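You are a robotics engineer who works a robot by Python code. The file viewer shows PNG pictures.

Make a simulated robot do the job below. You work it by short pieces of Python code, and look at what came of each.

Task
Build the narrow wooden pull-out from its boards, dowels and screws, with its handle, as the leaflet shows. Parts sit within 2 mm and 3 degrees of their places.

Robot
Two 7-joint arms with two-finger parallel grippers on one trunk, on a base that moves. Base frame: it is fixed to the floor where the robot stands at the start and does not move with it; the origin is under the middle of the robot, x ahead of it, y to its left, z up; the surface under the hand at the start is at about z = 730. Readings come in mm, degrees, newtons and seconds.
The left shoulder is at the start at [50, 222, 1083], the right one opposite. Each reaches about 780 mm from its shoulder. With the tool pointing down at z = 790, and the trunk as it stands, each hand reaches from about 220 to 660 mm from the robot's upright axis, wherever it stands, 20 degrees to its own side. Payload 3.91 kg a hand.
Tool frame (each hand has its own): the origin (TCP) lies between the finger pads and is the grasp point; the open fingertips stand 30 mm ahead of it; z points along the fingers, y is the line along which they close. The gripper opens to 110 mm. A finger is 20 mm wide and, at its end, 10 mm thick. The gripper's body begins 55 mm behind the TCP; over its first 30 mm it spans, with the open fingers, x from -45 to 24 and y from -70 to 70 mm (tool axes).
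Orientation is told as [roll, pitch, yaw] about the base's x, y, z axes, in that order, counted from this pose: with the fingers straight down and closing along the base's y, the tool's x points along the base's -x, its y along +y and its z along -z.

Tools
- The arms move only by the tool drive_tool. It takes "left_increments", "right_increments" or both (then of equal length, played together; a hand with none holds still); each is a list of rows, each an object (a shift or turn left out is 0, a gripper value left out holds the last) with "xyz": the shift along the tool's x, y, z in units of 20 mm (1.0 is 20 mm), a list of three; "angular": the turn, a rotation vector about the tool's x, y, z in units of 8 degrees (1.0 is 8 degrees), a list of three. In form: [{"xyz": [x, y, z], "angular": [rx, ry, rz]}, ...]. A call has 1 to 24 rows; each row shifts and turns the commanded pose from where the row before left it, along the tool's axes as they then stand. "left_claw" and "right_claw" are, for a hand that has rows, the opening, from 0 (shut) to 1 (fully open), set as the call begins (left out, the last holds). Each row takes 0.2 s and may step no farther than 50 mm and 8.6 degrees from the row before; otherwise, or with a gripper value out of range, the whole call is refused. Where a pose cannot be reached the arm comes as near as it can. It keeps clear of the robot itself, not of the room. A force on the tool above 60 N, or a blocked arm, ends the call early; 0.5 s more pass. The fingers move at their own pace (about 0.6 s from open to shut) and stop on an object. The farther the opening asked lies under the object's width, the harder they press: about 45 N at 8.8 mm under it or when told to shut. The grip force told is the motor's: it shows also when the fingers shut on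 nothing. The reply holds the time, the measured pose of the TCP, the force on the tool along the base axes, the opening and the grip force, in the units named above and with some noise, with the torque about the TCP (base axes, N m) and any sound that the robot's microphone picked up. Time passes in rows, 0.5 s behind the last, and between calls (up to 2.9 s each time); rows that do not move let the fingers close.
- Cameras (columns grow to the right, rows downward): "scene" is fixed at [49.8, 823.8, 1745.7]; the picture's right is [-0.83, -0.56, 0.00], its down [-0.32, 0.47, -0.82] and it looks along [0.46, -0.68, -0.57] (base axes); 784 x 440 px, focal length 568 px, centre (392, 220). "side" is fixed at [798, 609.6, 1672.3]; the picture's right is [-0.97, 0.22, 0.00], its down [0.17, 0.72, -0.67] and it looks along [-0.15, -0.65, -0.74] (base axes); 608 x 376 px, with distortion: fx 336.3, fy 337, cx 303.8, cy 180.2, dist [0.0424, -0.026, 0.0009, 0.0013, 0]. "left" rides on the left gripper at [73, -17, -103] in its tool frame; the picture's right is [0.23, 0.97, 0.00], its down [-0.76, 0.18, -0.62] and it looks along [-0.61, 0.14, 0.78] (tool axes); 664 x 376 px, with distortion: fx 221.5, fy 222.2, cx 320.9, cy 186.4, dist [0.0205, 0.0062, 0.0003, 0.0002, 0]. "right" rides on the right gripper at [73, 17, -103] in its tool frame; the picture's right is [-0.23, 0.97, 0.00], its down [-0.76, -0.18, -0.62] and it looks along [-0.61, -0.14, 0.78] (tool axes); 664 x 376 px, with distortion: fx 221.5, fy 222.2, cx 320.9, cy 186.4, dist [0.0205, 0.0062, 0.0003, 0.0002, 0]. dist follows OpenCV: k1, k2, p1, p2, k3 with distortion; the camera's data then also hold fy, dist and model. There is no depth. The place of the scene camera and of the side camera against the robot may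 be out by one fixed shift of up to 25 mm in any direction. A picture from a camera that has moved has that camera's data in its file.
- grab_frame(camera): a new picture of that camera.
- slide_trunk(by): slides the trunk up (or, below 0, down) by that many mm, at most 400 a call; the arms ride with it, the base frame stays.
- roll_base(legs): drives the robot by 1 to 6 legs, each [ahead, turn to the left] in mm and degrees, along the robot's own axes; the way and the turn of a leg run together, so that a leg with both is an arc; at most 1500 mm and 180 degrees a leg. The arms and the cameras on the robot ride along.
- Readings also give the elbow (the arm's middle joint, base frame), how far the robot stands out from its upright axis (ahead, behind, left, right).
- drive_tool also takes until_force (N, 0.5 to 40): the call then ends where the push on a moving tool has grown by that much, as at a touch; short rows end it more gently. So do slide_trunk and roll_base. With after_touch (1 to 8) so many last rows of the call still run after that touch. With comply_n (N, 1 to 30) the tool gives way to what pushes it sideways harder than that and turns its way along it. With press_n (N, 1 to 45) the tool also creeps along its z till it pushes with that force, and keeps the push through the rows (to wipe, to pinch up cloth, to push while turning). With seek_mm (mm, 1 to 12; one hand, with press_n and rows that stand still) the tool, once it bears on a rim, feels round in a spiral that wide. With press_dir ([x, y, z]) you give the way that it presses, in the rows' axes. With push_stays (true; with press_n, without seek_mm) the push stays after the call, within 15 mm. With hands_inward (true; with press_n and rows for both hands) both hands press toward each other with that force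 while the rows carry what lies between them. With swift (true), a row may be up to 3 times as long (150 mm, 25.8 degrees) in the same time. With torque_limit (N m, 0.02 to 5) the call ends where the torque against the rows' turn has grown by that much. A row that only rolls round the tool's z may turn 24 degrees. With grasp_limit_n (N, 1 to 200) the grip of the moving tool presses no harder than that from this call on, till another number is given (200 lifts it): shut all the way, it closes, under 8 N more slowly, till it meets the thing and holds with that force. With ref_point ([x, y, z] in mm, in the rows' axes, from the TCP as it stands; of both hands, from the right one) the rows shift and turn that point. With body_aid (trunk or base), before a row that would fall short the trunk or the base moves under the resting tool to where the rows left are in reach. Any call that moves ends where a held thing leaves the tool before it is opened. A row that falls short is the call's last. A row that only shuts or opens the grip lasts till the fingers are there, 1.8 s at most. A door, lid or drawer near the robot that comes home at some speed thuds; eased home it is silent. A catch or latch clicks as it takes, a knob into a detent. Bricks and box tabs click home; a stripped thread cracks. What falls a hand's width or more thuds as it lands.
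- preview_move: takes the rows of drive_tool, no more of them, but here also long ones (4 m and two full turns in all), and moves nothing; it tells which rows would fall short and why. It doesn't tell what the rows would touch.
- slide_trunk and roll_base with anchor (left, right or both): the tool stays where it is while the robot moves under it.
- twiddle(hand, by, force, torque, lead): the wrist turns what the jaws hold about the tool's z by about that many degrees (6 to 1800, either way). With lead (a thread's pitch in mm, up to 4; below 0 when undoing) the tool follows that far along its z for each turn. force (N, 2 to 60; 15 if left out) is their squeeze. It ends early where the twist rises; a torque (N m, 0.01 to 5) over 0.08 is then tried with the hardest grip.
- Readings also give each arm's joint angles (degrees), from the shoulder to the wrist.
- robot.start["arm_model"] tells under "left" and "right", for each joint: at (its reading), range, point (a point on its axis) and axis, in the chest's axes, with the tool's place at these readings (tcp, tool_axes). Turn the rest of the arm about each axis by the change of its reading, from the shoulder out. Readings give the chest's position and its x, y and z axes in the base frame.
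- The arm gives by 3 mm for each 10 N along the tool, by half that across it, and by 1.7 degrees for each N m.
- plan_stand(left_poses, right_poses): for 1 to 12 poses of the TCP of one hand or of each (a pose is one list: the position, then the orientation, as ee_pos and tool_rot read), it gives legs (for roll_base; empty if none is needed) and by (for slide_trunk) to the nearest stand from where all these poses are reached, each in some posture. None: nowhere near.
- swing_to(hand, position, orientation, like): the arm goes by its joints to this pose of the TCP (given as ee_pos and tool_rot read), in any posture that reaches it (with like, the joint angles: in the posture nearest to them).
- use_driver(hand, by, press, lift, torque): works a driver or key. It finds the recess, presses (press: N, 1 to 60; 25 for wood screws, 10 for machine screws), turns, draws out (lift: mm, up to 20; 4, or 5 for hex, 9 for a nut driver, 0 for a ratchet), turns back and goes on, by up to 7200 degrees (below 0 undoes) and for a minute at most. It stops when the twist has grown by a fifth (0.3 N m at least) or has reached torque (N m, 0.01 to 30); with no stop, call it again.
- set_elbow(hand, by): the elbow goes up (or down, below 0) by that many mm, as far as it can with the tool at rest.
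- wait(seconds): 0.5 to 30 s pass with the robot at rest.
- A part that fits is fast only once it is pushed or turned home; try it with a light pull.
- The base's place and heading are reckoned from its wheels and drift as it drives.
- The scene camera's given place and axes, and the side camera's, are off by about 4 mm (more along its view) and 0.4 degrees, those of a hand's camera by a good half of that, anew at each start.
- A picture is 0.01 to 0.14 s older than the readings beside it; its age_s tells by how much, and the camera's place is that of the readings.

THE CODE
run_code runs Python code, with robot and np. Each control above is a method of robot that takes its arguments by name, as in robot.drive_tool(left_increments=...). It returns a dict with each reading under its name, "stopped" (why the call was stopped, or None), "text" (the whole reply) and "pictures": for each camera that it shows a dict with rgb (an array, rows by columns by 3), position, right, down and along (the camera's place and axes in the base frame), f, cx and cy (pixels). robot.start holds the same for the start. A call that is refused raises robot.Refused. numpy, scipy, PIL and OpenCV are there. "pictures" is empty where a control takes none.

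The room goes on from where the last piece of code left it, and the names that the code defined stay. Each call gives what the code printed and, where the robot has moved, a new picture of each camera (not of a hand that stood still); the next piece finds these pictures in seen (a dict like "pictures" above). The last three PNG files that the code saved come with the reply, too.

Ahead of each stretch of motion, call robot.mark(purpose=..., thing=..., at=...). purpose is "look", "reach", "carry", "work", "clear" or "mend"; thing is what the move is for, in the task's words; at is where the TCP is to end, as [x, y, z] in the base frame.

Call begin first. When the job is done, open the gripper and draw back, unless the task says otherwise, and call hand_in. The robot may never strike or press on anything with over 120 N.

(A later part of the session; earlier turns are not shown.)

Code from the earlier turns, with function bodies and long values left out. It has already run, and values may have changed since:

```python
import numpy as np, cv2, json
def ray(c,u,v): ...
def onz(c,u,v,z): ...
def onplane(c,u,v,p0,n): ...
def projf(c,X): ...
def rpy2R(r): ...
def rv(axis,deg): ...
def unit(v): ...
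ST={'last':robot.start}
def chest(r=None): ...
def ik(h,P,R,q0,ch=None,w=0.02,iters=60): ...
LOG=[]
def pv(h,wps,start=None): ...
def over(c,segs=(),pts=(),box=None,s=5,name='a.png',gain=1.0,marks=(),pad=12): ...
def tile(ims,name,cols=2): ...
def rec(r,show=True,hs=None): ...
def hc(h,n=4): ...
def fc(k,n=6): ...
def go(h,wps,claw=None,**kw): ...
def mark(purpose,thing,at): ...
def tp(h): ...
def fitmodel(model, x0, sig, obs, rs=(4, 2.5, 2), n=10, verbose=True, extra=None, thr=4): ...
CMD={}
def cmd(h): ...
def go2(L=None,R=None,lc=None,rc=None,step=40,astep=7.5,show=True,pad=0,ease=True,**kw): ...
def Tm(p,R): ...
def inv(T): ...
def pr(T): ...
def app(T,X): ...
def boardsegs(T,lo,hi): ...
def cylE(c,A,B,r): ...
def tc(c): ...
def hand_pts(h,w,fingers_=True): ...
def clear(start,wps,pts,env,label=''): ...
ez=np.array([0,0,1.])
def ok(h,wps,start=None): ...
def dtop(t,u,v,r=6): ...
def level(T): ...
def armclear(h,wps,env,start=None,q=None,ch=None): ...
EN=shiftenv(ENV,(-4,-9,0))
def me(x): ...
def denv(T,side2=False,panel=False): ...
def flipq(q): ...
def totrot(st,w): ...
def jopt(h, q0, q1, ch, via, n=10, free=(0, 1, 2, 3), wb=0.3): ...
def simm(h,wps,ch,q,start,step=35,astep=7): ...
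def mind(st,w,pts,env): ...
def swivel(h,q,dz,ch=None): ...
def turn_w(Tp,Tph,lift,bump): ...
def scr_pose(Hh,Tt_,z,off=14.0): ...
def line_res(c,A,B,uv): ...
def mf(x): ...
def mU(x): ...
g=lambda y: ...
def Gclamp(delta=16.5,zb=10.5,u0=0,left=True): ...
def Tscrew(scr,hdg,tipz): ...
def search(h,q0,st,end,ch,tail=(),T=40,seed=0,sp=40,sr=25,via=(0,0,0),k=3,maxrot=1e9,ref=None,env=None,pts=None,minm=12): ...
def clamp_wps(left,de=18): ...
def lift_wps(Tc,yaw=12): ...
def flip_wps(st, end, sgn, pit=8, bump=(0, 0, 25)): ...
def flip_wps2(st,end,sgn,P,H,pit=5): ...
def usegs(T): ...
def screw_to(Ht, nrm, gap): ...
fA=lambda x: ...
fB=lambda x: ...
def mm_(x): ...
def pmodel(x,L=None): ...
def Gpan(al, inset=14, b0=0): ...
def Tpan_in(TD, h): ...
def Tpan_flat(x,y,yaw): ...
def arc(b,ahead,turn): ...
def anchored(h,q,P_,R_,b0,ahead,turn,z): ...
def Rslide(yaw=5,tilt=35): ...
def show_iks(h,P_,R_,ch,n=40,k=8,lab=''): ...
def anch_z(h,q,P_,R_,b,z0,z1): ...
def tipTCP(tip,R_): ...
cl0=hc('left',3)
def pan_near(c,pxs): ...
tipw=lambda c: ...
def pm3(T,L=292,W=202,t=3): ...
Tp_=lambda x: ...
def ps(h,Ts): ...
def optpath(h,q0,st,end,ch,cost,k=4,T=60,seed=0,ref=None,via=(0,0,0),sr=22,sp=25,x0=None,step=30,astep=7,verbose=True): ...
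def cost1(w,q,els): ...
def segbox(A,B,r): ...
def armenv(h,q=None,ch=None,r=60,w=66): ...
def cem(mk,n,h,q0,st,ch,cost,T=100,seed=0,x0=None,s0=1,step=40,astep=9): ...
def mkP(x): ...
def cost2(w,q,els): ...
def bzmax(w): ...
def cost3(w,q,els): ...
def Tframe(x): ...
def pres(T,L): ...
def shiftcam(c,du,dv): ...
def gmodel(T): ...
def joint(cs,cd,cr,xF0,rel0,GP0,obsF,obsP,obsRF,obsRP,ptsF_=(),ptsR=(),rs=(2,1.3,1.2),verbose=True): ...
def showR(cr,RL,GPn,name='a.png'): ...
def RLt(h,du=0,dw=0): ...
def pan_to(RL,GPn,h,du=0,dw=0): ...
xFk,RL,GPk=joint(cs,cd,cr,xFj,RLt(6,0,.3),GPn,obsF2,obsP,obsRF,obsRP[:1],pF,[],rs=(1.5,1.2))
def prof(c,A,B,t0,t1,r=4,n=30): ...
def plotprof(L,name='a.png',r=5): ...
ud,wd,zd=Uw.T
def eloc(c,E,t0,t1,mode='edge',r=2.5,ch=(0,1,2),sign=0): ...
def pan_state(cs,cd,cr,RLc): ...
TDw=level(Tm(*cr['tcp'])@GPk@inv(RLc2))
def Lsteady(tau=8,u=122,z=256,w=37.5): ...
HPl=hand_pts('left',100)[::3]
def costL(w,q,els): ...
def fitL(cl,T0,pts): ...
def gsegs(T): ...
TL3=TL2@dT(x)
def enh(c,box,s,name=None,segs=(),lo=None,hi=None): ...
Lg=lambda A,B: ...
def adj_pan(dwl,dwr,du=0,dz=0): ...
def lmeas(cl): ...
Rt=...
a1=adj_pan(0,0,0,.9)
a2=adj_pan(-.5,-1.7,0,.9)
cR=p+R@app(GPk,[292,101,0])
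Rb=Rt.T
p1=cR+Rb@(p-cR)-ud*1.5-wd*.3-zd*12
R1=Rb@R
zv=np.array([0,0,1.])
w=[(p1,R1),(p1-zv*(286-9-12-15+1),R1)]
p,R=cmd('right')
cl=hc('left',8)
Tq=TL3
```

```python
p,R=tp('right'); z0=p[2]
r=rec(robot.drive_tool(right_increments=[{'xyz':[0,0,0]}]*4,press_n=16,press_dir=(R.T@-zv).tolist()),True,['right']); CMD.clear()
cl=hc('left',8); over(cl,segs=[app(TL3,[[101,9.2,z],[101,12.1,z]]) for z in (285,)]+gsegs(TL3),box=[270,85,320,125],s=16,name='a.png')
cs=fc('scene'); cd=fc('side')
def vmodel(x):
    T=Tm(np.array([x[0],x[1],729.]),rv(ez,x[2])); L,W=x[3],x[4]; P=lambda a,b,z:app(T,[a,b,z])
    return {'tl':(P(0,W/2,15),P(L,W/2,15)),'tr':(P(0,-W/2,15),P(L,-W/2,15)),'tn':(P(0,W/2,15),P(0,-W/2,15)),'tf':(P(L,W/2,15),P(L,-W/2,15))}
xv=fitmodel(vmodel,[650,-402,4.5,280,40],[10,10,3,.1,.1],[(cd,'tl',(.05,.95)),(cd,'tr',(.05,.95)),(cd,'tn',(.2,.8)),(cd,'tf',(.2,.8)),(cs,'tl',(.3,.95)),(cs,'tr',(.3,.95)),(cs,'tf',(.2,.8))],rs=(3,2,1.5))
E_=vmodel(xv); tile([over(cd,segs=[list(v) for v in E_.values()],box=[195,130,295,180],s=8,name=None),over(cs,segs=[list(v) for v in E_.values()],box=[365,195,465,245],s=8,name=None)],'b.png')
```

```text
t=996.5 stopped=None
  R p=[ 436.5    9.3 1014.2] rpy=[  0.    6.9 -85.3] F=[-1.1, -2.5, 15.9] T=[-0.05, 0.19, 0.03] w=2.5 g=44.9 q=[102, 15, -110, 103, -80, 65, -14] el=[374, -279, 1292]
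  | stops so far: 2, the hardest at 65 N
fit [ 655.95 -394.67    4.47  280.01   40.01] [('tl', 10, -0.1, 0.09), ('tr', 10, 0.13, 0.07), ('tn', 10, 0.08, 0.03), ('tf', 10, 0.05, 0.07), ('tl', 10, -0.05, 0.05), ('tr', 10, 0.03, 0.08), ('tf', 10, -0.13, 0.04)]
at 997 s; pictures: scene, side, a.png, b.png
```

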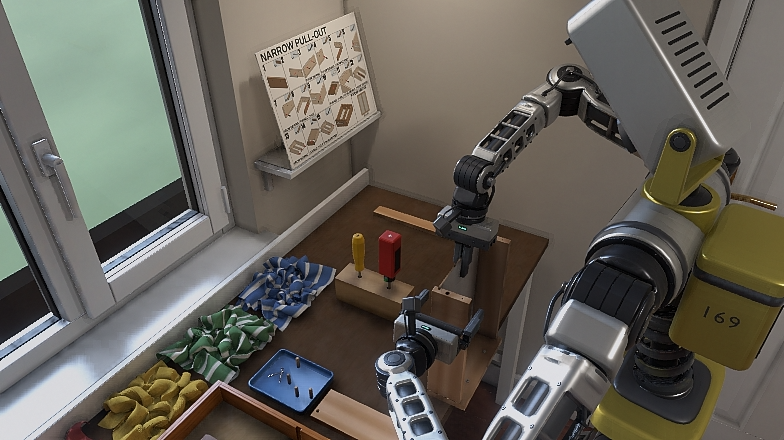

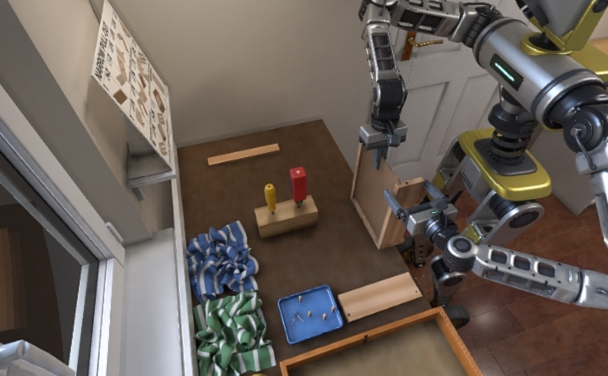

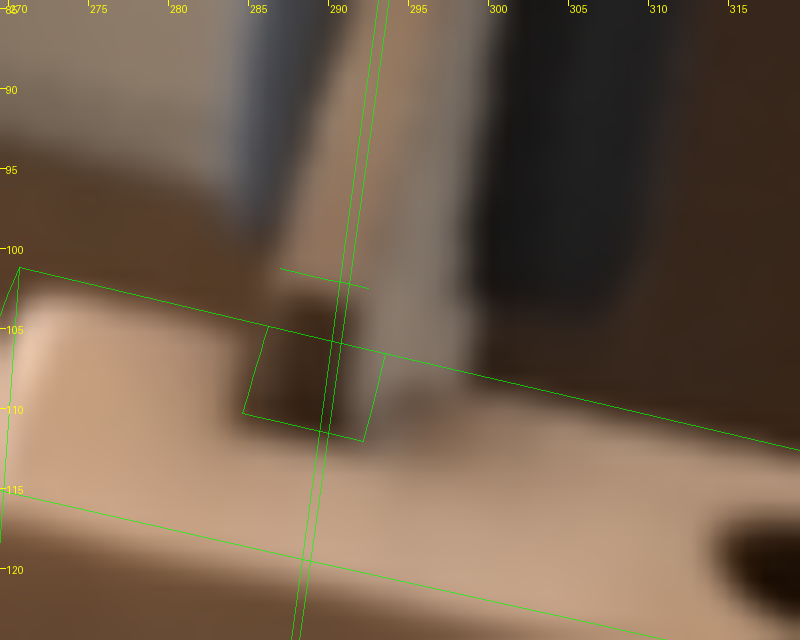

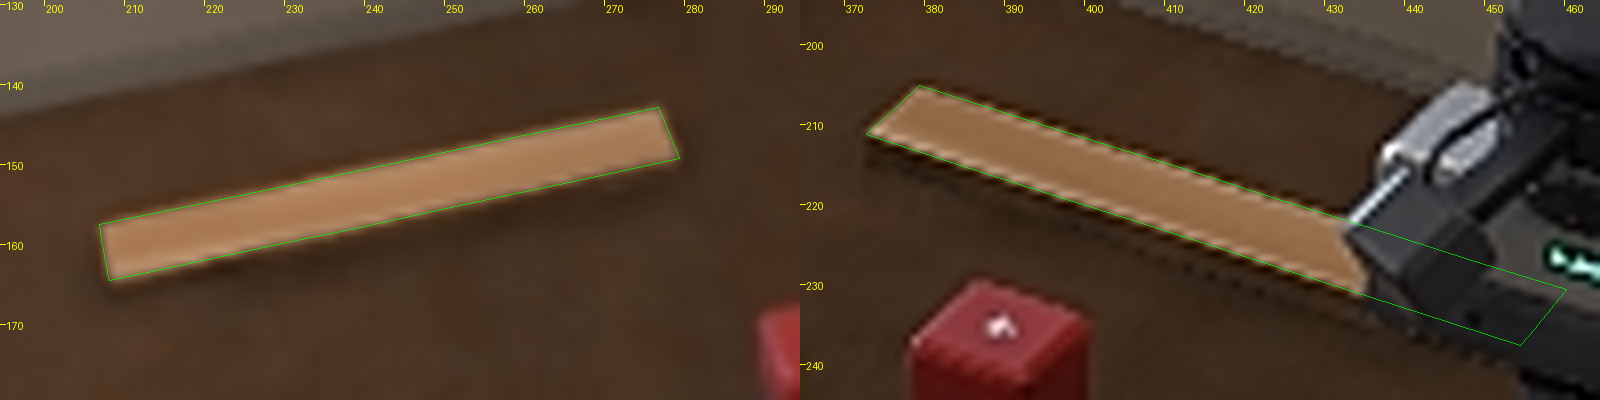

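```python
TDw=level(Tm(*tp('right'))@GPk@inv(RLt(-286.3))); TDw[2,3]=744; print(TDw.round(2))
envD={**{k:EN[k] for k in('table','wall','block','yellow','red','back','tray','frame')},**denv(TDw,True,True)}
TV=Tm(np.array([659,-400,738.5]),rv(ez,4.5))   # divider: origin mid of near end, x along, z = thickness
def Gdiv(tilt=50,along=52,low=-5.0):
    R_=rpy2R([0,tilt,180]); return Tm(np.array([along,0,low])-R_@np.array([-10,0,30.]),R_)
GV=Gdiv(); pV,RV=pr(TV@GV); DZ=116; print(pV)
dw=np.array([631,274,762.8]); Rdw=rpy2R([0,-35,0]); pW=dw-Rdw@np.array([-2,0,20.])
chN=chest(); chLo=(chN[0]-[0,0,DZ],chN[1]); qR=np.array(ST['last']['right_joint angles']); qL=np.array(ST['last']['left_joint angles']); stR=tp('right'); stL=tp('left')
hR=(pV+[-25,-2,48+DZ],RV); hL=(pW-Rdw[:,2]*48+[0,0,DZ],Rdw)
upR=(stR[0]+[0,0,75],stR[1]); qu=ik('right',*upR,qR,chN)[0]; HPr=hand_pts('right',62)[::3]
def costR(w,q,els):
    q2,e,mm,_=simm('right',[(pV,RV)],chLo,q,(hR[0]-[0,0,DZ],RV)); return max(0,25-mind(upR,w,HPr,{k:envD[k] for k in('side2','panel','red','wall')}))*8+max(0,15-mm)*4+e*10+max(0,-460-els[:,1].min())*2
oR=optpath('right',qu,upR,hR,chN,costR,k=4,T=60,via=(0,-20,50),sr=15,sp=25)
q2,e,mm,els=simm('right',[(pV,RV)],chLo,oR['q'],(hR[0]-[0,0,DZ],RV)); print('pick',q2.round(),e,mm,els[-1].round())
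bkL=(stL[0]-stL[1][:,2]*55,stL[1]); qb=simm('left',[bkL],chN,qL,stL)[0]
def costL(w,q,els): return max(0,25-mind(bkL,w,HPl,{k:envD[k] for k in('side1','panel','back')}))*8+max(0,els[:,1].max()-530)*2
oL=optpath('left',qb,bkL,hL,chN,costL,k=4,T=50,via=(10,40,10),sr=15,sp=25)
q2,e,mm,els=simm('left',[(pW,Rdw)],chLo,oL['q'],(hL[0]-[0,0,DZ],Rdw)); print('pick',q2.round(),e,mm,els[-1].round())
wR=[upR]+oR['w']; wL=[bkL]+oL['w']
clear(upR,oR['w'],hand_pts('right',62),envD); clear(bkL,oL['w'],hand_pts('left',100),envD); armclear('right',wR,envD); armclear('left',wL,envD)
print(pv('right',wR,stR),pv('left',wL,stL))
```

```text
[[ -0.08  -1.     0.   446.1 ]
 [  1.    -0.08   0.    19.42]
 [  0.     0.     1.   744.  ]
 [  0.     0.     0.     1.  ]]
[ 694.34 -397.22  760.44]
opt 432 199 (98, 506) [  78.   50. -111.   64. -104.   11.   24.] 0.0 33 [ 274. -432. 1190.] ymin -456.0
pick [ 66.  40. -99.  45. -72.  11. -16.] 0.006620696680319198 34.97788933061011 [ 298. -393. 1023.]
opt 360 185 (140, 225) [ 40.  55. -54. 105.  36. -65.  51.] 0.0 16 [ 267.  466. 1103.] ymin 466.0
pick [ 40.  49. -56.  94.  34. -59.  48.] 0.002539366073241094 44.67332162377602 [279. 446. 969.]
  clear  {'side2': (22, [495, -105, 1081]), 'panel': (20, [490, -96, 1083])}
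  clear  {'side1': (35, [394, 189, 1003]), 'panel': (46, [394, 189, 1003])}
  arm axis {'wall': 113} [  78.   51. -111.   64. -104.   11.   24.] [ 274. -432. 1190.]
  arm axis {} [ 40.  55. -54. 105.  36. -65.  51.] [ 266.  466. 1102.]
every row is in reach every row is in reach
at 997 s; pictures: scene, side
```

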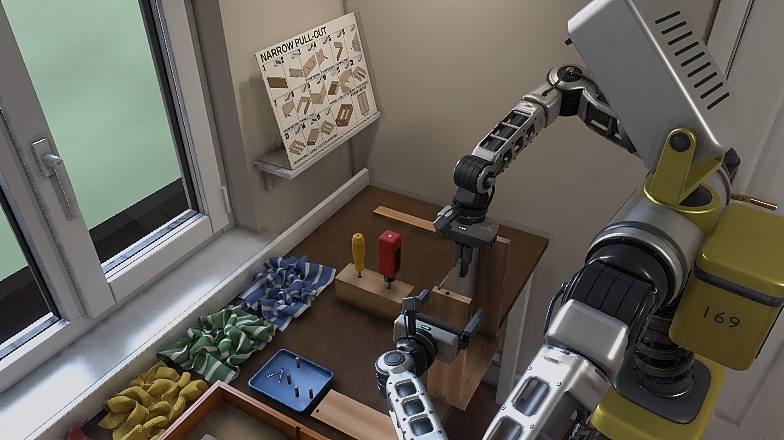

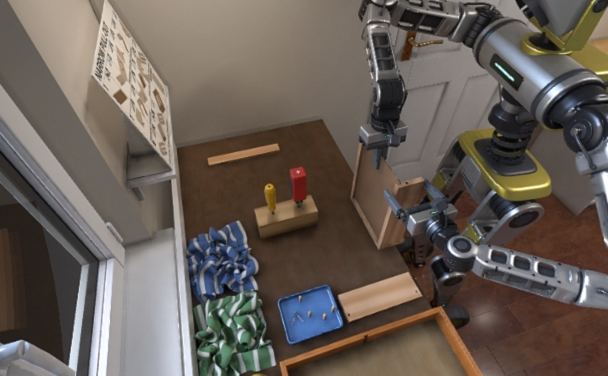

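```python
CMD['right']=stR; CMD['left']=stL
mark('clear','bottom panel',upR[0])
r=go('right',[(stR[0]+[0,0,5],stR[1])],claw=0.5,step=3,show=False)
CMD['right']=tp('right')
r=go2(L=[bkL],R=[upR],step=25,show=False)
mark('reach','divider and dowel',pV)
r=go2(L=oL['w'],R=oR['w'],lc=0.2,rc=0.6,step=35,astep=7)
if not r['stopped'] and 'short' not in r['text']:
    for h,w_ in (('left',22),('right',66)):
        p,R=tp(h); clear((p,R),[(p-[0,0,DZ],R)],hand_pts(h,w_),envD)
    r=rec(robot.slide_trunk(by=-DZ)); CMD.clear()
cl=hc('left',6); cr=hc('right',6)
over(cl,pts=[dw],box=[200,20,460,220],s=4.5,name='a.png')
over(cr,segs=[list(v) for v in vmodel([659,-400,4.5,280,40]).values()],box=[200,0,460,220],s=4.5,name='b.png')
```

```text
t=1003.9 stopped=None
  L p=[590.8 275.1 933.5] rpy=[ -0.2 -34.8   0. ] F=[-0.4, -0.8, -1.0] T=[-0.03, 0.0, 0.0] w=21.5 g=0.1 q=[36, 53, -48, 105, 35, -67, 48] el=[262, 461, 1091]
  R p=[ 670.5 -399.9  922.2] rpy=[  -0.1   50.3 -176. ] F=[-1.1, 0.4, 0.0] T=[0.02, -0.02, 0.01] w=66.3 g=0.2 q=[77, 51, -110, 65, -108, 10, 27] el=[272, -434, 1188]
  | stops so far: 2, the hardest at 65 N
  err left [-0.4  -1.08 -0.18] 0.28
  err right [-1.18  0.64  2.28] 0.52
  clear  {'table': (58, [591, 275, 818]), 'back': (43, [591, 275, 818]), 'tray': (41, [591, 275, 818]), 'frame': (56, [591, 275, 818])}
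  clear  {'table': (50, [671, -400, 806])}
t=1005.9 stopped=None
  L p=[592.3 273.9 819.3] rpy=[ -0.4 -34.8   0.2] F=[-0.2, -0.1, 0.0] T=[0.0, 0.01, 0.02] w=21.5 g=0.1 q=[36, 53, -49, 105, 35, -67, 49] el=[262, 463, 977]
  R p=[ 670.9 -399.8  807.5] rpy=[  -0.1   50.3 -175.9] F=[-0.4, 0.2, -0.3] T=[-0.04, 0.03, 0.01] w=66.3 g=0.1 q=[78, 51, -111, 65, -108, 10, 28] el=[272, -434, 1073]
  | stops so far: 2, the hardest at 65 N
at 1006 s; pictures: scene, right, left, side, a.png, b.png
```

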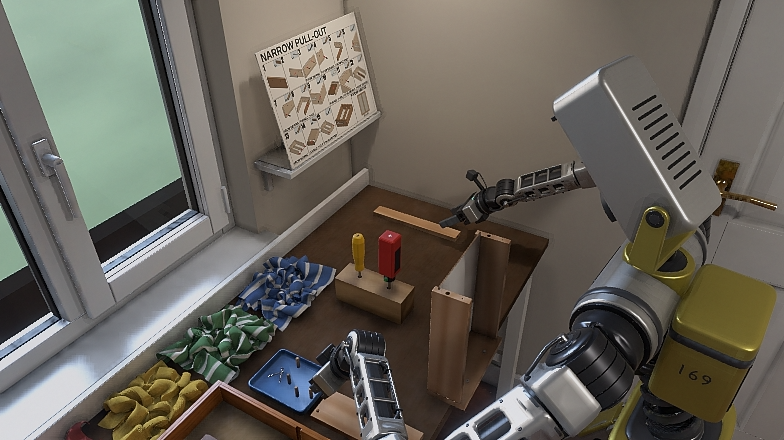

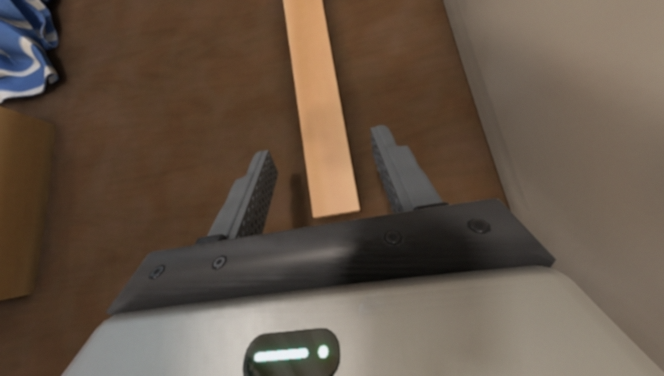

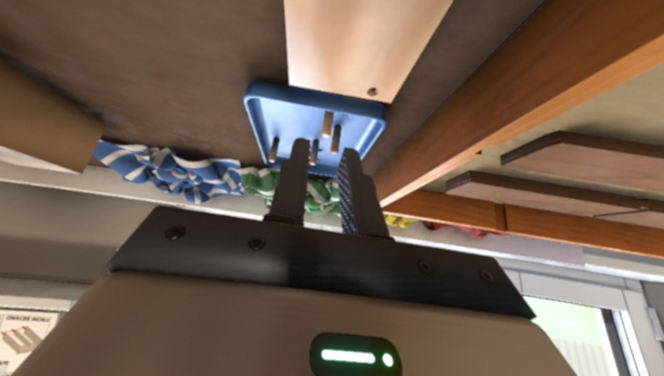

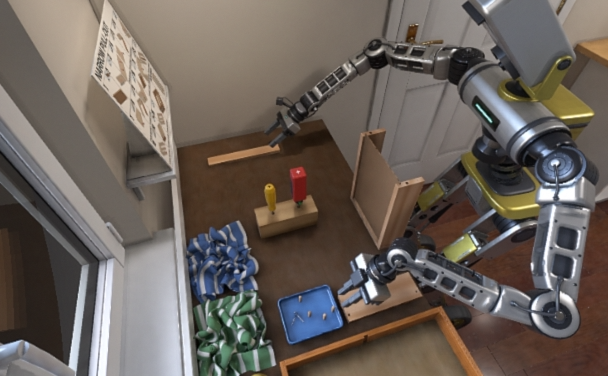

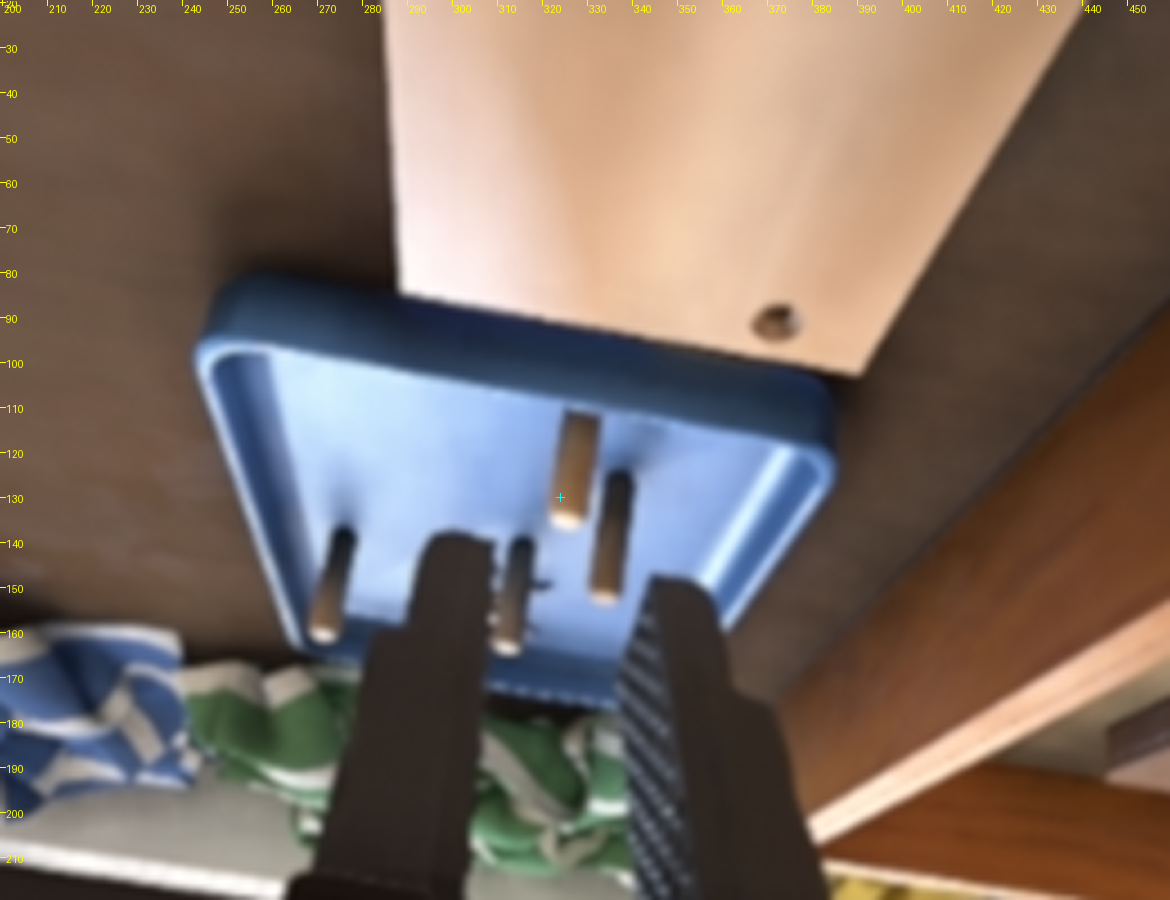

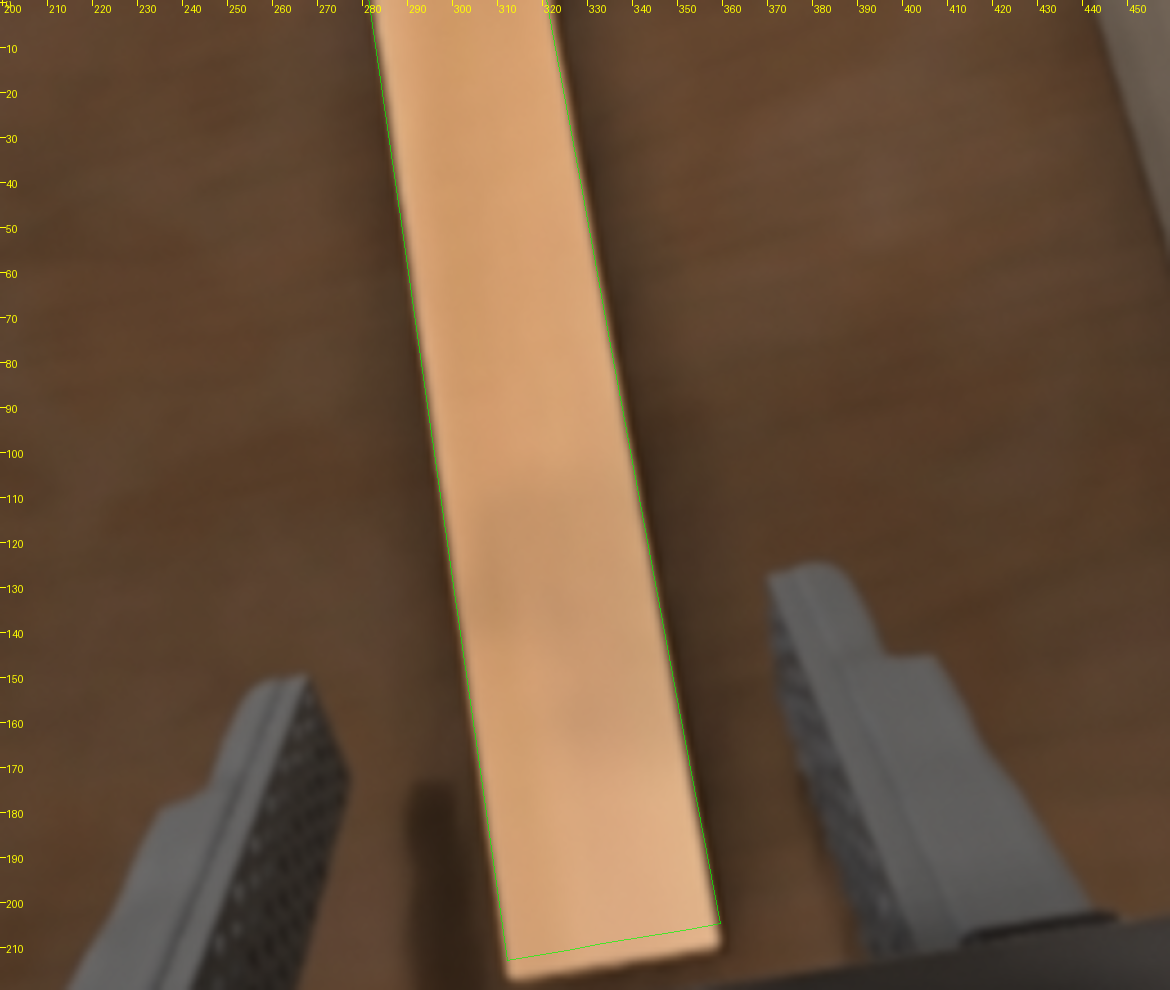

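```python
def vm2(x):
    T=Tm(np.array([x[0],x[1],x[2]]),rv(ez,x[3])); P=lambda a,b,z:app(T,[a,b,z]); W=40.4
    return {'tl':(P(0,W/2,7.5),P(280,W/2,7.5)),'tr':(P(0,-W/2,7.5),P(280,-W/2,7.5)),'tn':(P(0,W/2,7.5),P(0,-W/2,7.5))}
xv=fitmodel(vm2,[655,-400,737.5,4.5],[5,5,3,2],[(cr,'tl',(.02,.6)),(cr,'tr',(.02,.6)),(cr,'tn',(.15,.85))],rs=(4,2,1.5))
TV=Tm(xv[:3],rv(ez,xv[3]))
# dowel: scale from the back board's width and the dowels' length
def bm(x):
    T=Tm(np.array([x[0],x[1],x[2]]),rv(ez,x[3])); P=lambda a,b:app(T,[a,b,0]); W=75.3
    return {'l':(P(0,W/2),P(-220,W/2)),'r':(P(0,-W/2),P(-220,-W/2)),'e':(P(0,W/2),P(0,-W/2))}
A=onz(cl,288.4,84.5,744); B=onz(cl,391,103,744); print(A,B,np.linalg.norm(A-B))
xb=fitmodel(bm,[*(A+B)[:2]/2,744,np.degrees(np.arctan2((B-A)[1],(B-A)[0]))-90],[5,5,4,3],[(cl,'l',(.02,.2)),(cl,'r',(.02,.2)),(cl,'e',(.1,.9))],rs=(4,2,1.5))
uv=dtop(cl,325.6,135.3,5); print(uv,[onz(cl,*uv,z).round(1) for z in (762.8,xb[2]+18.8)])
u0=projf(cl0,dw)[0]; uv0=dtop(cl0,*u0,5); print(u0,uv0,onz(cl0,*uv0,762.8))
over(cl,box=[305,100,355,165],s=14,name='a.png',marks=[uv])
```

```text
fit [ 655.1  -399.57  734.36    4.14] [('tl', 10, 0.03, 0.04), ('tr', 10, -0.03, 0.05), ('tn', 10, -0.0, 0.09)]
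[611.9  240.72 744.  ] [605.03 317.93 744.  ] 77.51528499978558
fit [605.79 278.67 746.29   5.03] [('l', 10, 0.01, 0.06), ('r', 10, -0.02, 0.16), ('e', 10, 0.0, 0.12)]
[325.69 135.95] [array([639.4, 277.1, 762.8]), array([635.5, 276.6, 765.1])]
[356.44  97.73] [353.79  99.83] [634.16 273.   762.8 ]
at 1006 s; pictures: a.png
```

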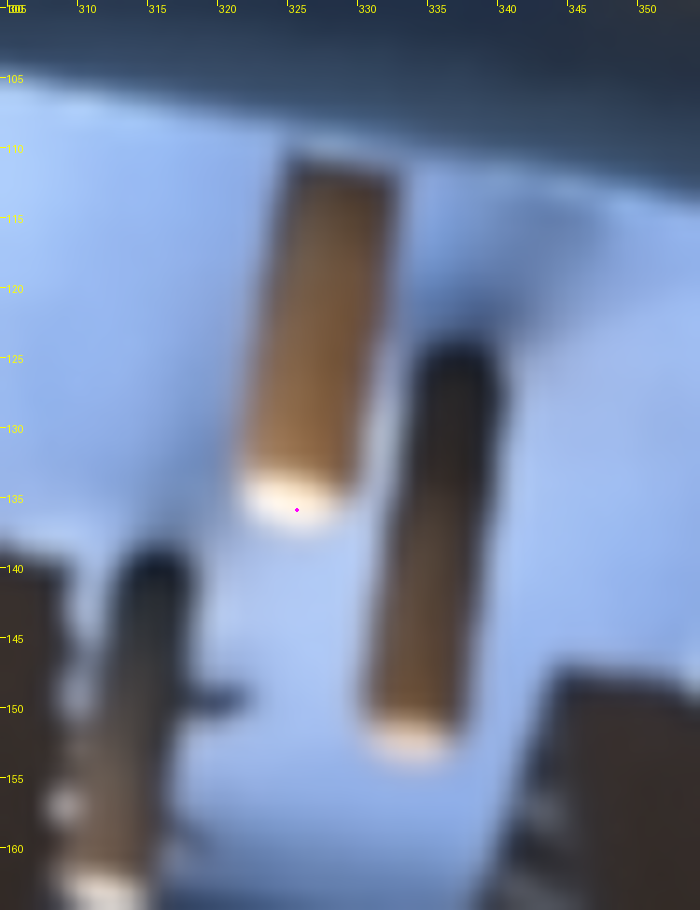

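```python
dw=np.array([635,276.5,765.]); pW=dw-Rdw@np.array([-2,0,20.])
GV=Gdiv(50,52,-7.5); pV,RV=pr(TV@GV); print(pV)
assert ok('right',[(pV+[0,0,10],RV),(pV-[0,0,5],RV)],cmd('right')) and ok('left',[(pW,Rdw)],cmd('left'))
r=go2(L=[(pW-Rdw[:,2]*18,Rdw),(pW,Rdw)],R=[(pV+[-2,0,22],RV),(pV+[0,0,9],RV)],step=12)
R=cmd('right')[1]; dn=R.T@np.array([0,0,-1.])
r=rec(robot.drive_tool(right_increments=[{'xyz':(dn*2.5/20).tolist()}]*6+[{'xyz':(-dn*1.5/20).tolist()}],until_force=4,after_touch=1),True,['right']); CMD.pop('right',None)
cl=hc('left',6); cr=hc('right',4); tl=tc(cl)
Dt=np.array([-2,0,20.]); Db=Dt+30*np.array([np.sin(np.radians(35)),0,np.cos(np.radians(35))])
over(tl,segs=[list(e) for e in cylE(tl,Dt,Db,4)],pts=[Dt,Db],box=[290,90,360,180],s=10,name='a.png',gain=1.2)
over(cr,segs=[list(v) for v in vm2(xv).values()],box=[200,0,460,230],s=4,name='b.png')
```

```text
[ 690.45 -397.01  753.8 ]
t=1007.7 stopped=None
  L p=[619.8 276.4 778.8] rpy=[  0.  -35.2  -0.2] F=[0.3, -0.5, -0.9] T=[0.03, -0.01, -0.02] w=21.5 g=0.1 q=[37, 48, -51, 93, 33, -60, 45] el=[279, 440, 960]
  R p=[ 690.6 -396.8  762. ] rpy=[   0.2   49.8 -175.6] F=[-0.7, 0.2, -0.5] T=[0.01, 0.0, 0.04] w=66.3 g=0.1 q=[68, 42, -103, 49, -80, 9, -5] el=[298, -402, 1032]
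  | stops so far: 2, the hardest at 65 N
  err left [2.08 0.08 1.43] 0.31
  err right [-0.18 -0.18  0.77] 0.24
t=1009.5 stopped=None
  R p=[ 690.8 -396.3  757.9] rpy=[   0.2   50.1 -175.7] F=[-0.6, 0.5, -0.3] T=[-0.01, 0.0, 0.01] w=66.3 g=0.1 q=[67, 42, -101, 48, -79, 9, -7] el=[295, -399, 1027]
  | a touch in row 5; it went on from row 7 | stops so far: 2, the hardest at 65 N
at 1010 s; pictures: scene, right, left, side, a.png, b.png
```

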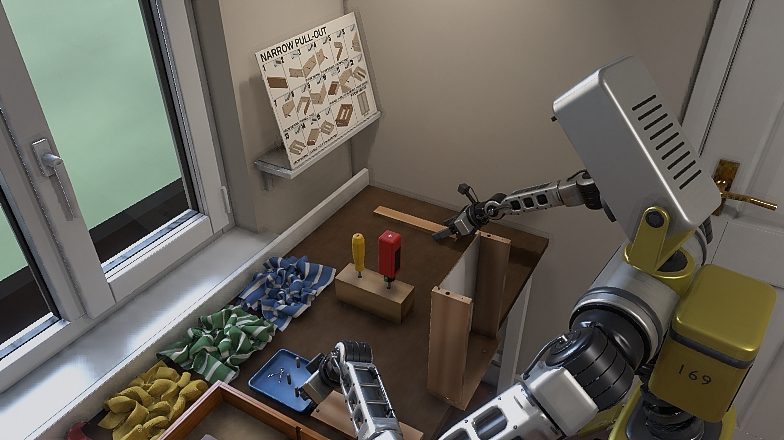

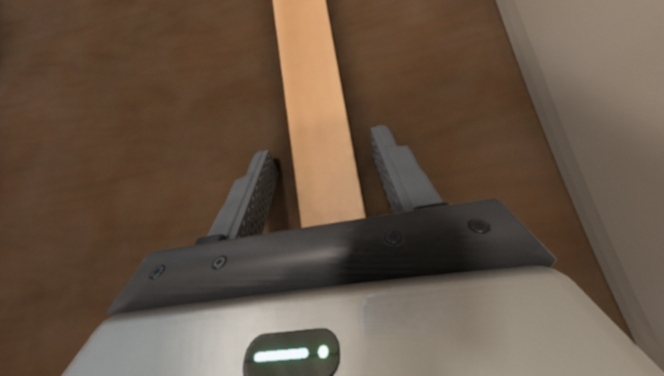

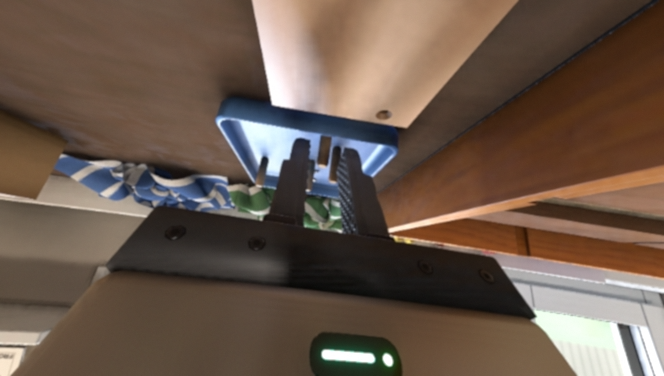

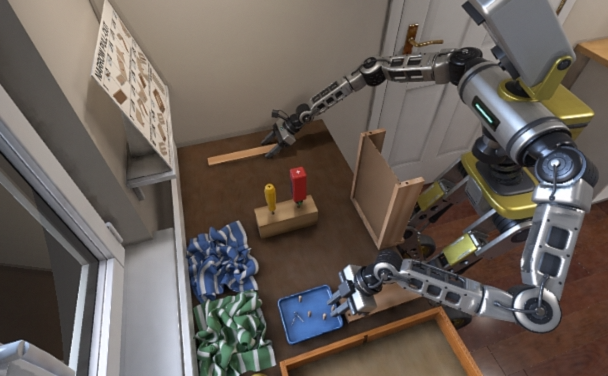

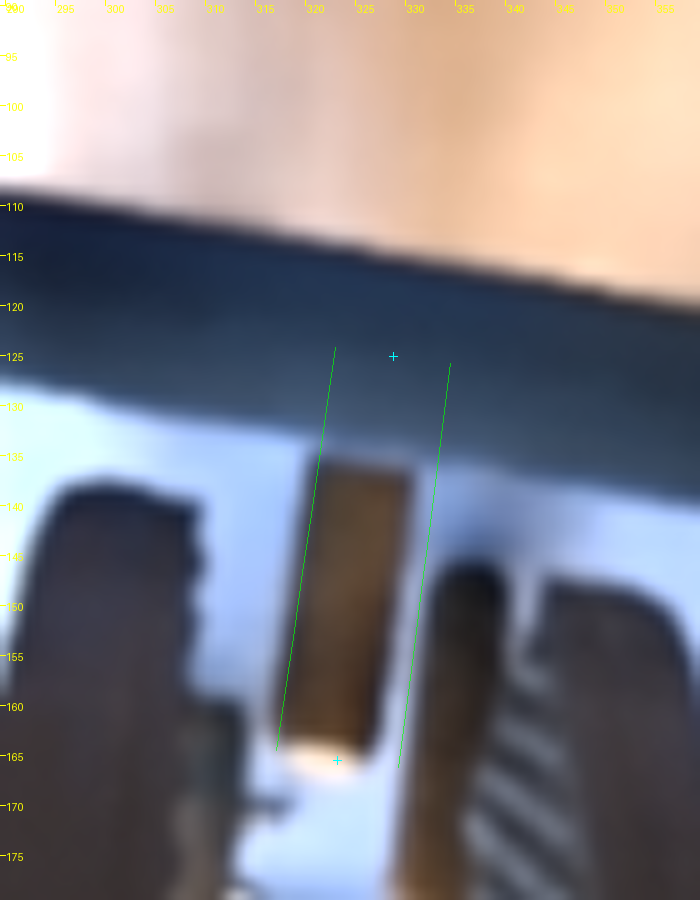

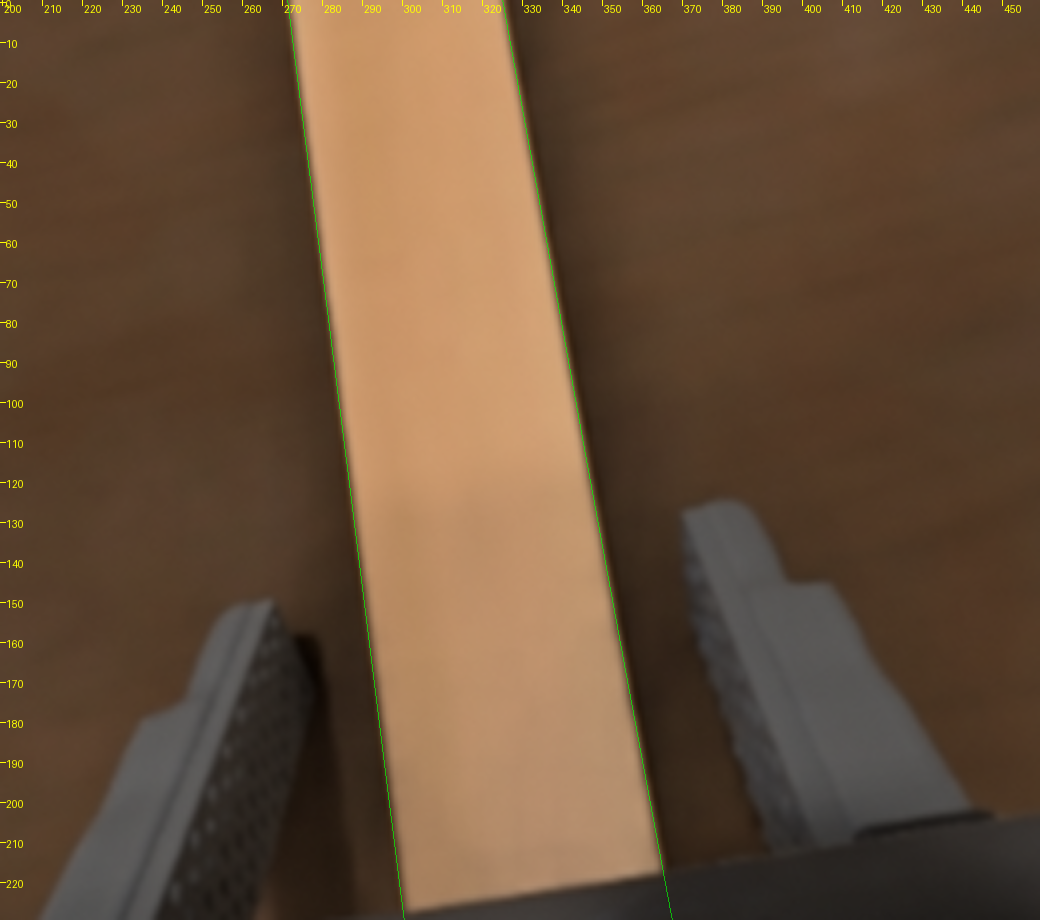

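```python
print(sorted(set(round(e['left_grip_width'],1) for e in LOG if 4<e['left_grip_width']<10 and e['left_grasp_force']>20)))
xb2=fitmodel(bm,xb,[5,5,4,3],[(cl,'l',(.02,.2)),(cl,'r',(.02,.2)),(cl,'e',(.1,.9))],rs=(4,2,1.5))
Tt=Tm(*cl['tcp'])
for z in (xb2[2]+18.8,xb2[2]+17.8,xb2[2]+19.8):
    X=onz(cl,321.9,165.5,z); print(X.round(1),app(inv(Tt),X).round(1))
# both rays in the board's frame
Tb1=Tm(xb[:3],rv(ez,xb[3])); Tb2=Tm(xb2[:3],rv(ez,xb2[3]))
A1=app(inv(Tb1),[[638.4,277.0,762.8],[634.6,276.5,765.1]]); o,d=ray(cl,321.9,165.5); A2=app(inv(Tb2),[o,o+d*100])
u1=unit(A1[1]-A1[0]); u2=unit(A2[1]-A2[0]); t=np.linalg.lstsq(np.c_[u1,-u2],A2[0]-A1[0],rcond=None)[0]; X=A2[0]+u2*t[1]; print(X,A1[0]+u1*t[0],app(inv(Tt)@Tb2,X))
s,P=prof(tl,Dt+[0,0,0],Db,.15,.5,9); print(np.c_[s,P[:,2]][::2].round(1).tolist())
```

```text
[6.0, 6.4, 6.8, 6.9]
fit [604.44 278.19 745.14   5.  ] [('l', 10, 0.02, 0.14), ('r', 10, -0.02, 0.17), ('e', 10, 0.0, 0.08)]
[632.8 275.8 763.9] [-2.  -0.9 19.8]
[635.2 276.1 762.9] [-3.5 -0.6 22. ]
[630.3 275.5 764.9] [-0.6 -1.2 17.5]
[29.63 -4.79 18.14] [29.62 -4.64 18.14] [-2.97 -0.69 21.23]
[[-9.0, 194.5], [-8.5, 184.6], [-8.0, 167.2], [-7.5, 142.1], [-7.0, 112.7], [-6.5, 84.9], [-6.0, 64.3], [-5.5, 52.9], [-5.0, 48.3], [-4.5, 46.9], [-4.0, 46.4], [-3.5, 46.0], [-3.0, 45.4], [-2.5, 44.7], [-2.0, 43.9], [-1.5, 42.9], [-1.0, 41.5], [-0.5, 39.8], [0.0, 38.3], [0.5, 37.3], [1.0, 37.1], [1.5, 37.3], [2.0, 38.5], [2.5, 43.6], [3.0, 57.3], [3.5, 81.3], [4.0, 111.6], [4.5, 140.2], [5.0, 159.0], [5.5, 162.2], [6.0, 149.2], [6.5, 125.3], [7.0, 97.7], [7.5, 73.1], [8.0, 56.2], [8.5, 46.5], [9.0, 40.8]]
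at 1010 s; pictures: none, as the robot has not moved
```

```python
r=rec(robot.drive_tool(left_increments=[{'xyz':[0,0,0]}],right_increments=[{'xyz':[0,0,0]}],left_claw=0,right_claw=0))
cl=hc('left',4); crV=hc('right',4); TtV=Tm(*crV['tcp']); pVg=crV['tcp']
xv2=fitmodel(vm2,xv,[.01,5,3,2],[(crV,'tl',(.05,.45)),(crV,'tr',(.05,.45))],rs=(4,2,1.5)); G_V=inv(TtV)@Tm(xv2[:3],rv(ez,xv2[3])); print(G_V.round(2))
pl,Rl=cmd('left'); pr_,Rr_=cmd('right')
mark('carry','dowel and divider',app(TDw,[0,42,36]))
r=go2(L=[(pl+[0,0,45],Rl)],R=[(pr_+[0,0,45],Rr_)],step=14)
cl=hc('left',8); cr=hc('right',4); tl=tc(cl); tr=tc(cr)
over(tl,segs=[list(e) for e in cylE(tl,Dt,Db,3.8)],pts=[Dt,Db],box=[290,100,360,180],s=11,name='a.png',gain=1.3)
over(tr,segs=boardsegs(G_V,(0,-20,-7.5),(280,20,7.5)),box=[200,0,460,230],s=4,name='b.png')
```

```text
t=1010.6 stopped=None
  L p=[619.7 276.7 778.9] rpy=[  0.1 -35.2  -0.2] F=[0.3, 0.2, -0.4] T=[-0.01, 0.01, 0.01] w=6.1 g=45.5 q=[37, 48, -51, 93, 33, -60, 45] el=[276, 441, 959]
  R p=[ 690.4 -396.6  758.1] rpy=[   0.2   50.1 -175.7] F=[0.3, 0.2, 0.6] T=[0.0, -0.17, -0.02] w=39.5 g=45.6 q=[67, 42, -101, 49, -79, 9, -7] el=[293, -400, 1026]
  | stops so far: 2, the hardest at 65 N
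fit [ 655.1  -398.16  732.33    3.91] [('tl', 10, 0.02, 0.32), ('tr', 10, -0.03, 0.38)]
[[  0.64   0.     0.77 -42.41]
 [  0.    -1.     0.    -1.06]
 [  0.77   0.    -0.64 -10.57]
 [  0.     0.     0.     1.  ]]
t=1012.1 stopped=None
  L p=[620.9 276.9 822.4] rpy=[  0.1 -35.2  -0.1] F=[-0.1, -0.7, -0.1] T=[0.01, -0.03, -0.01] w=6.1 g=45.3 q=[40, 50, -49, 98, 36, -66, 44] el=[280, 451, 971]
  R p=[ 690.2 -397.2  802.8] rpy=[  -0.2   49.4 -176. ] F=[0.9, -0.1, -1.4] T=[0.0, 0.15, 0.04] w=39.5 g=44.8 q=[78, 46, -111, 58, -90, 11, 11] el=[291, -418, 1068]
  | stops so far: 2, the hardest at 65 N
  err left [ 1.04 -0.4   2.84] 0.24
  err right [0.17 0.6  0.27] 0.67
at 1012 s; pictures: scene, right, left, side, a.png, b.png
```

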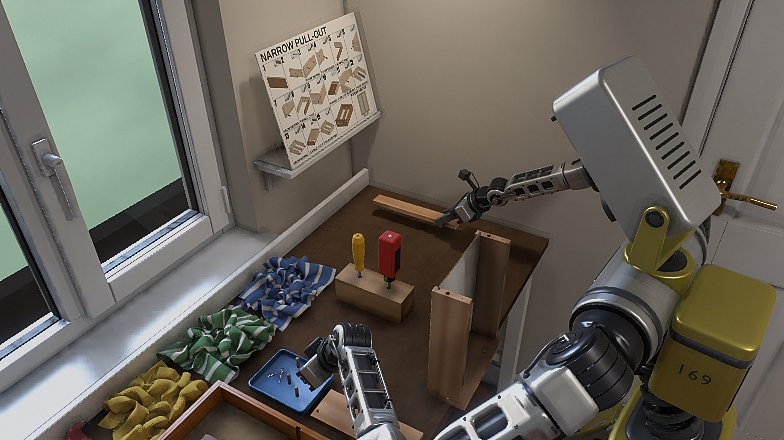

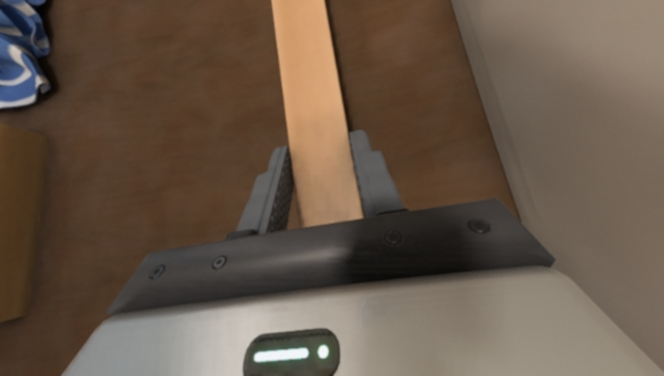

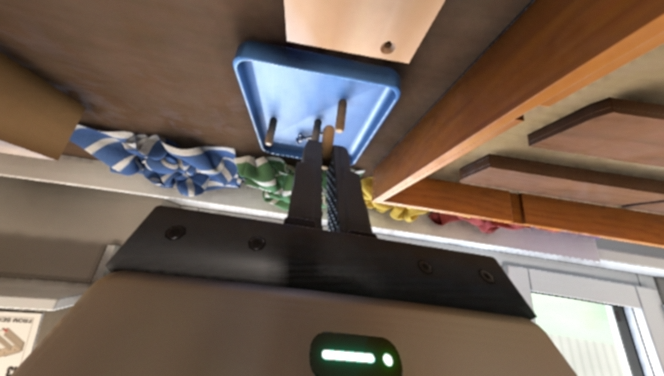

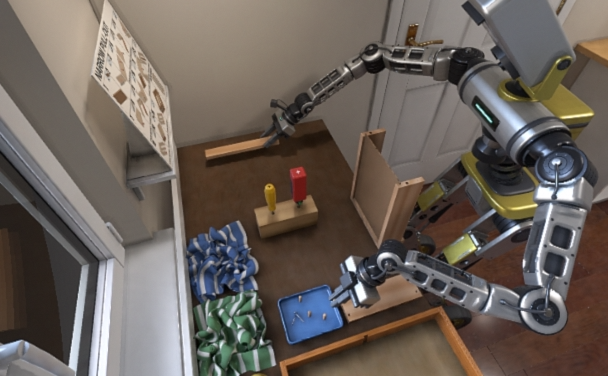

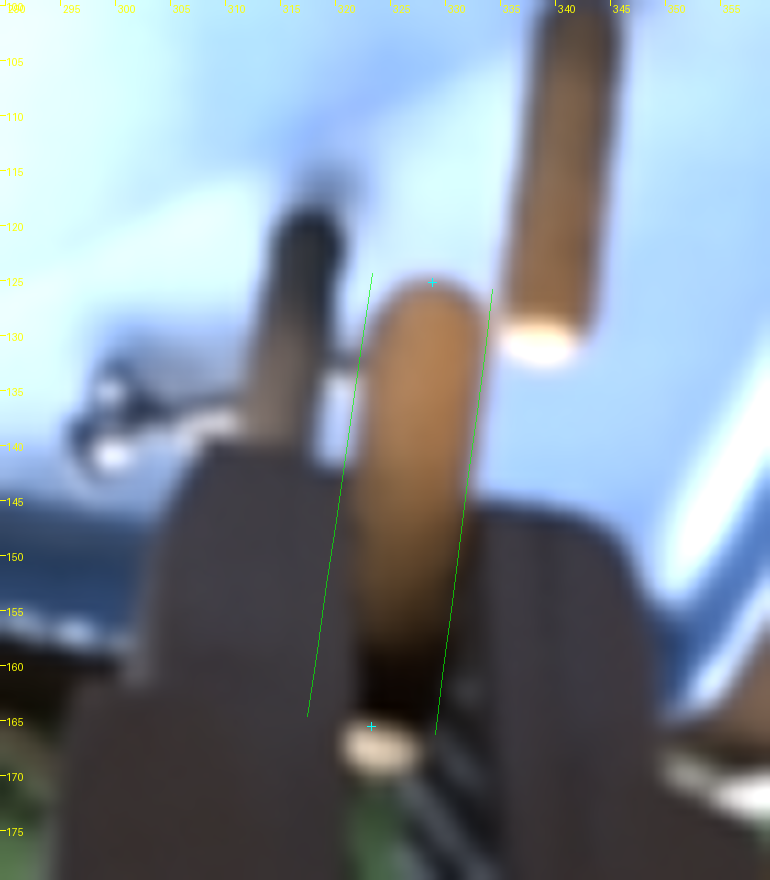

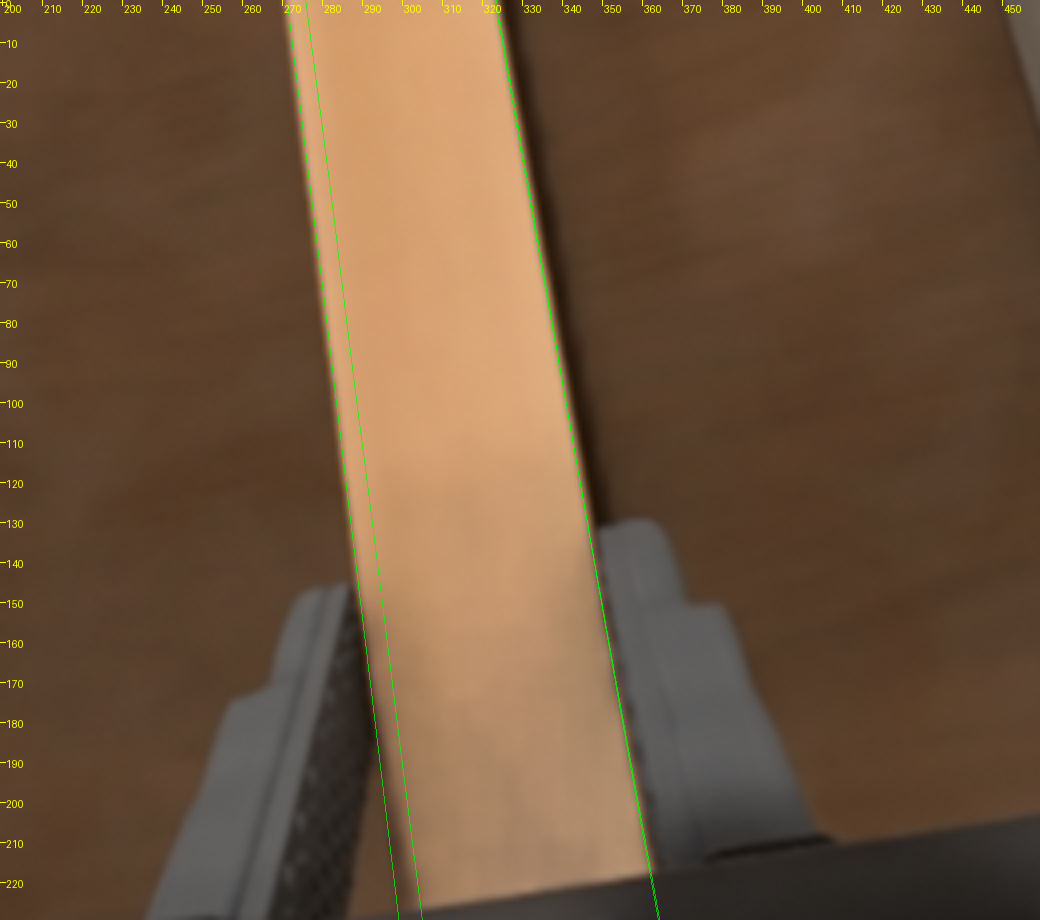

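```python
tl=tc(cl)
for nm,px in (('top',(324.1,167.6)),('bot',(328.6,127.4))):
    print(nm,[onplane(tl,*px,[0,y,0],np.array([0,1.,0])).round(1) for y in (0.3,0.5,0.7)])
for h,w_ in (('left',6),('right',40)):
    p,R=tp(h); clear((p,R),[(p+[-130,9,0],R)],hand_pts(h,w_),envD)
r=rec(robot.roll_base(legs=[[-130,0]])); CMD.clear(); print(r['robot x, y, heading'])
cs=fc('scene'); cd=fc('side'); cr=hc('right',4); cl=hc('left',4)
TVh=Tm(*cr['tcp'])@G_V; sg=boardsegs(TVh,(0,-20,-7.5),(280,20,7.5))
tile([over(cs,segs=sg,box=[390,185,530,255],s=6,name=None),over(cd,segs=sg,box=[215,115,355,185],s=6,name=None)],'a.png')
```

```text
top [array([-1. ,  0.3, 16.3]), array([-1.8,  0.5, 17.5]), array([-2.6,  0.7, 18.7])]
bot [array([13.4,  0.3, 45. ]), array([12.8,  0.5, 46.5]), array([12.2,  0.7, 48. ])]
  clear  {'back': (48, [585, 279, 822]), 'tray': (43, [621, 277, 822]), 'frame': (47, [491, 286, 822])}
  clear  {'table': (47, [690, -397, 803])}
t=1013.6 stopped=None
  L p=[488.3 287.1 824.2] rpy=[  0.2 -35.3  -0.1] F=[-0.1, 0.3, 0.4] T=[0.01, -0.03, -0.02] w=6.1 g=45.0 q=[40, 50, -49, 98, 36, -67, 44] el=[145, 460, 972]
  R p=[ 559.4 -386.7  803.1] rpy=[  -0.    49.8 -175.9] F=[-1.0, -0.5, -0.4] T=[-0.01, 0.11, 0.04] w=39.5 g=44.8 q=[78, 46, -112, 58, -92, 10, 12] el=[161, -405, 1069]
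  | stops so far: 2, the hardest at 65 N
[-69.6, 34.8, -4.3]
at 1014 s; pictures: scene, right, left, side, a.png
```

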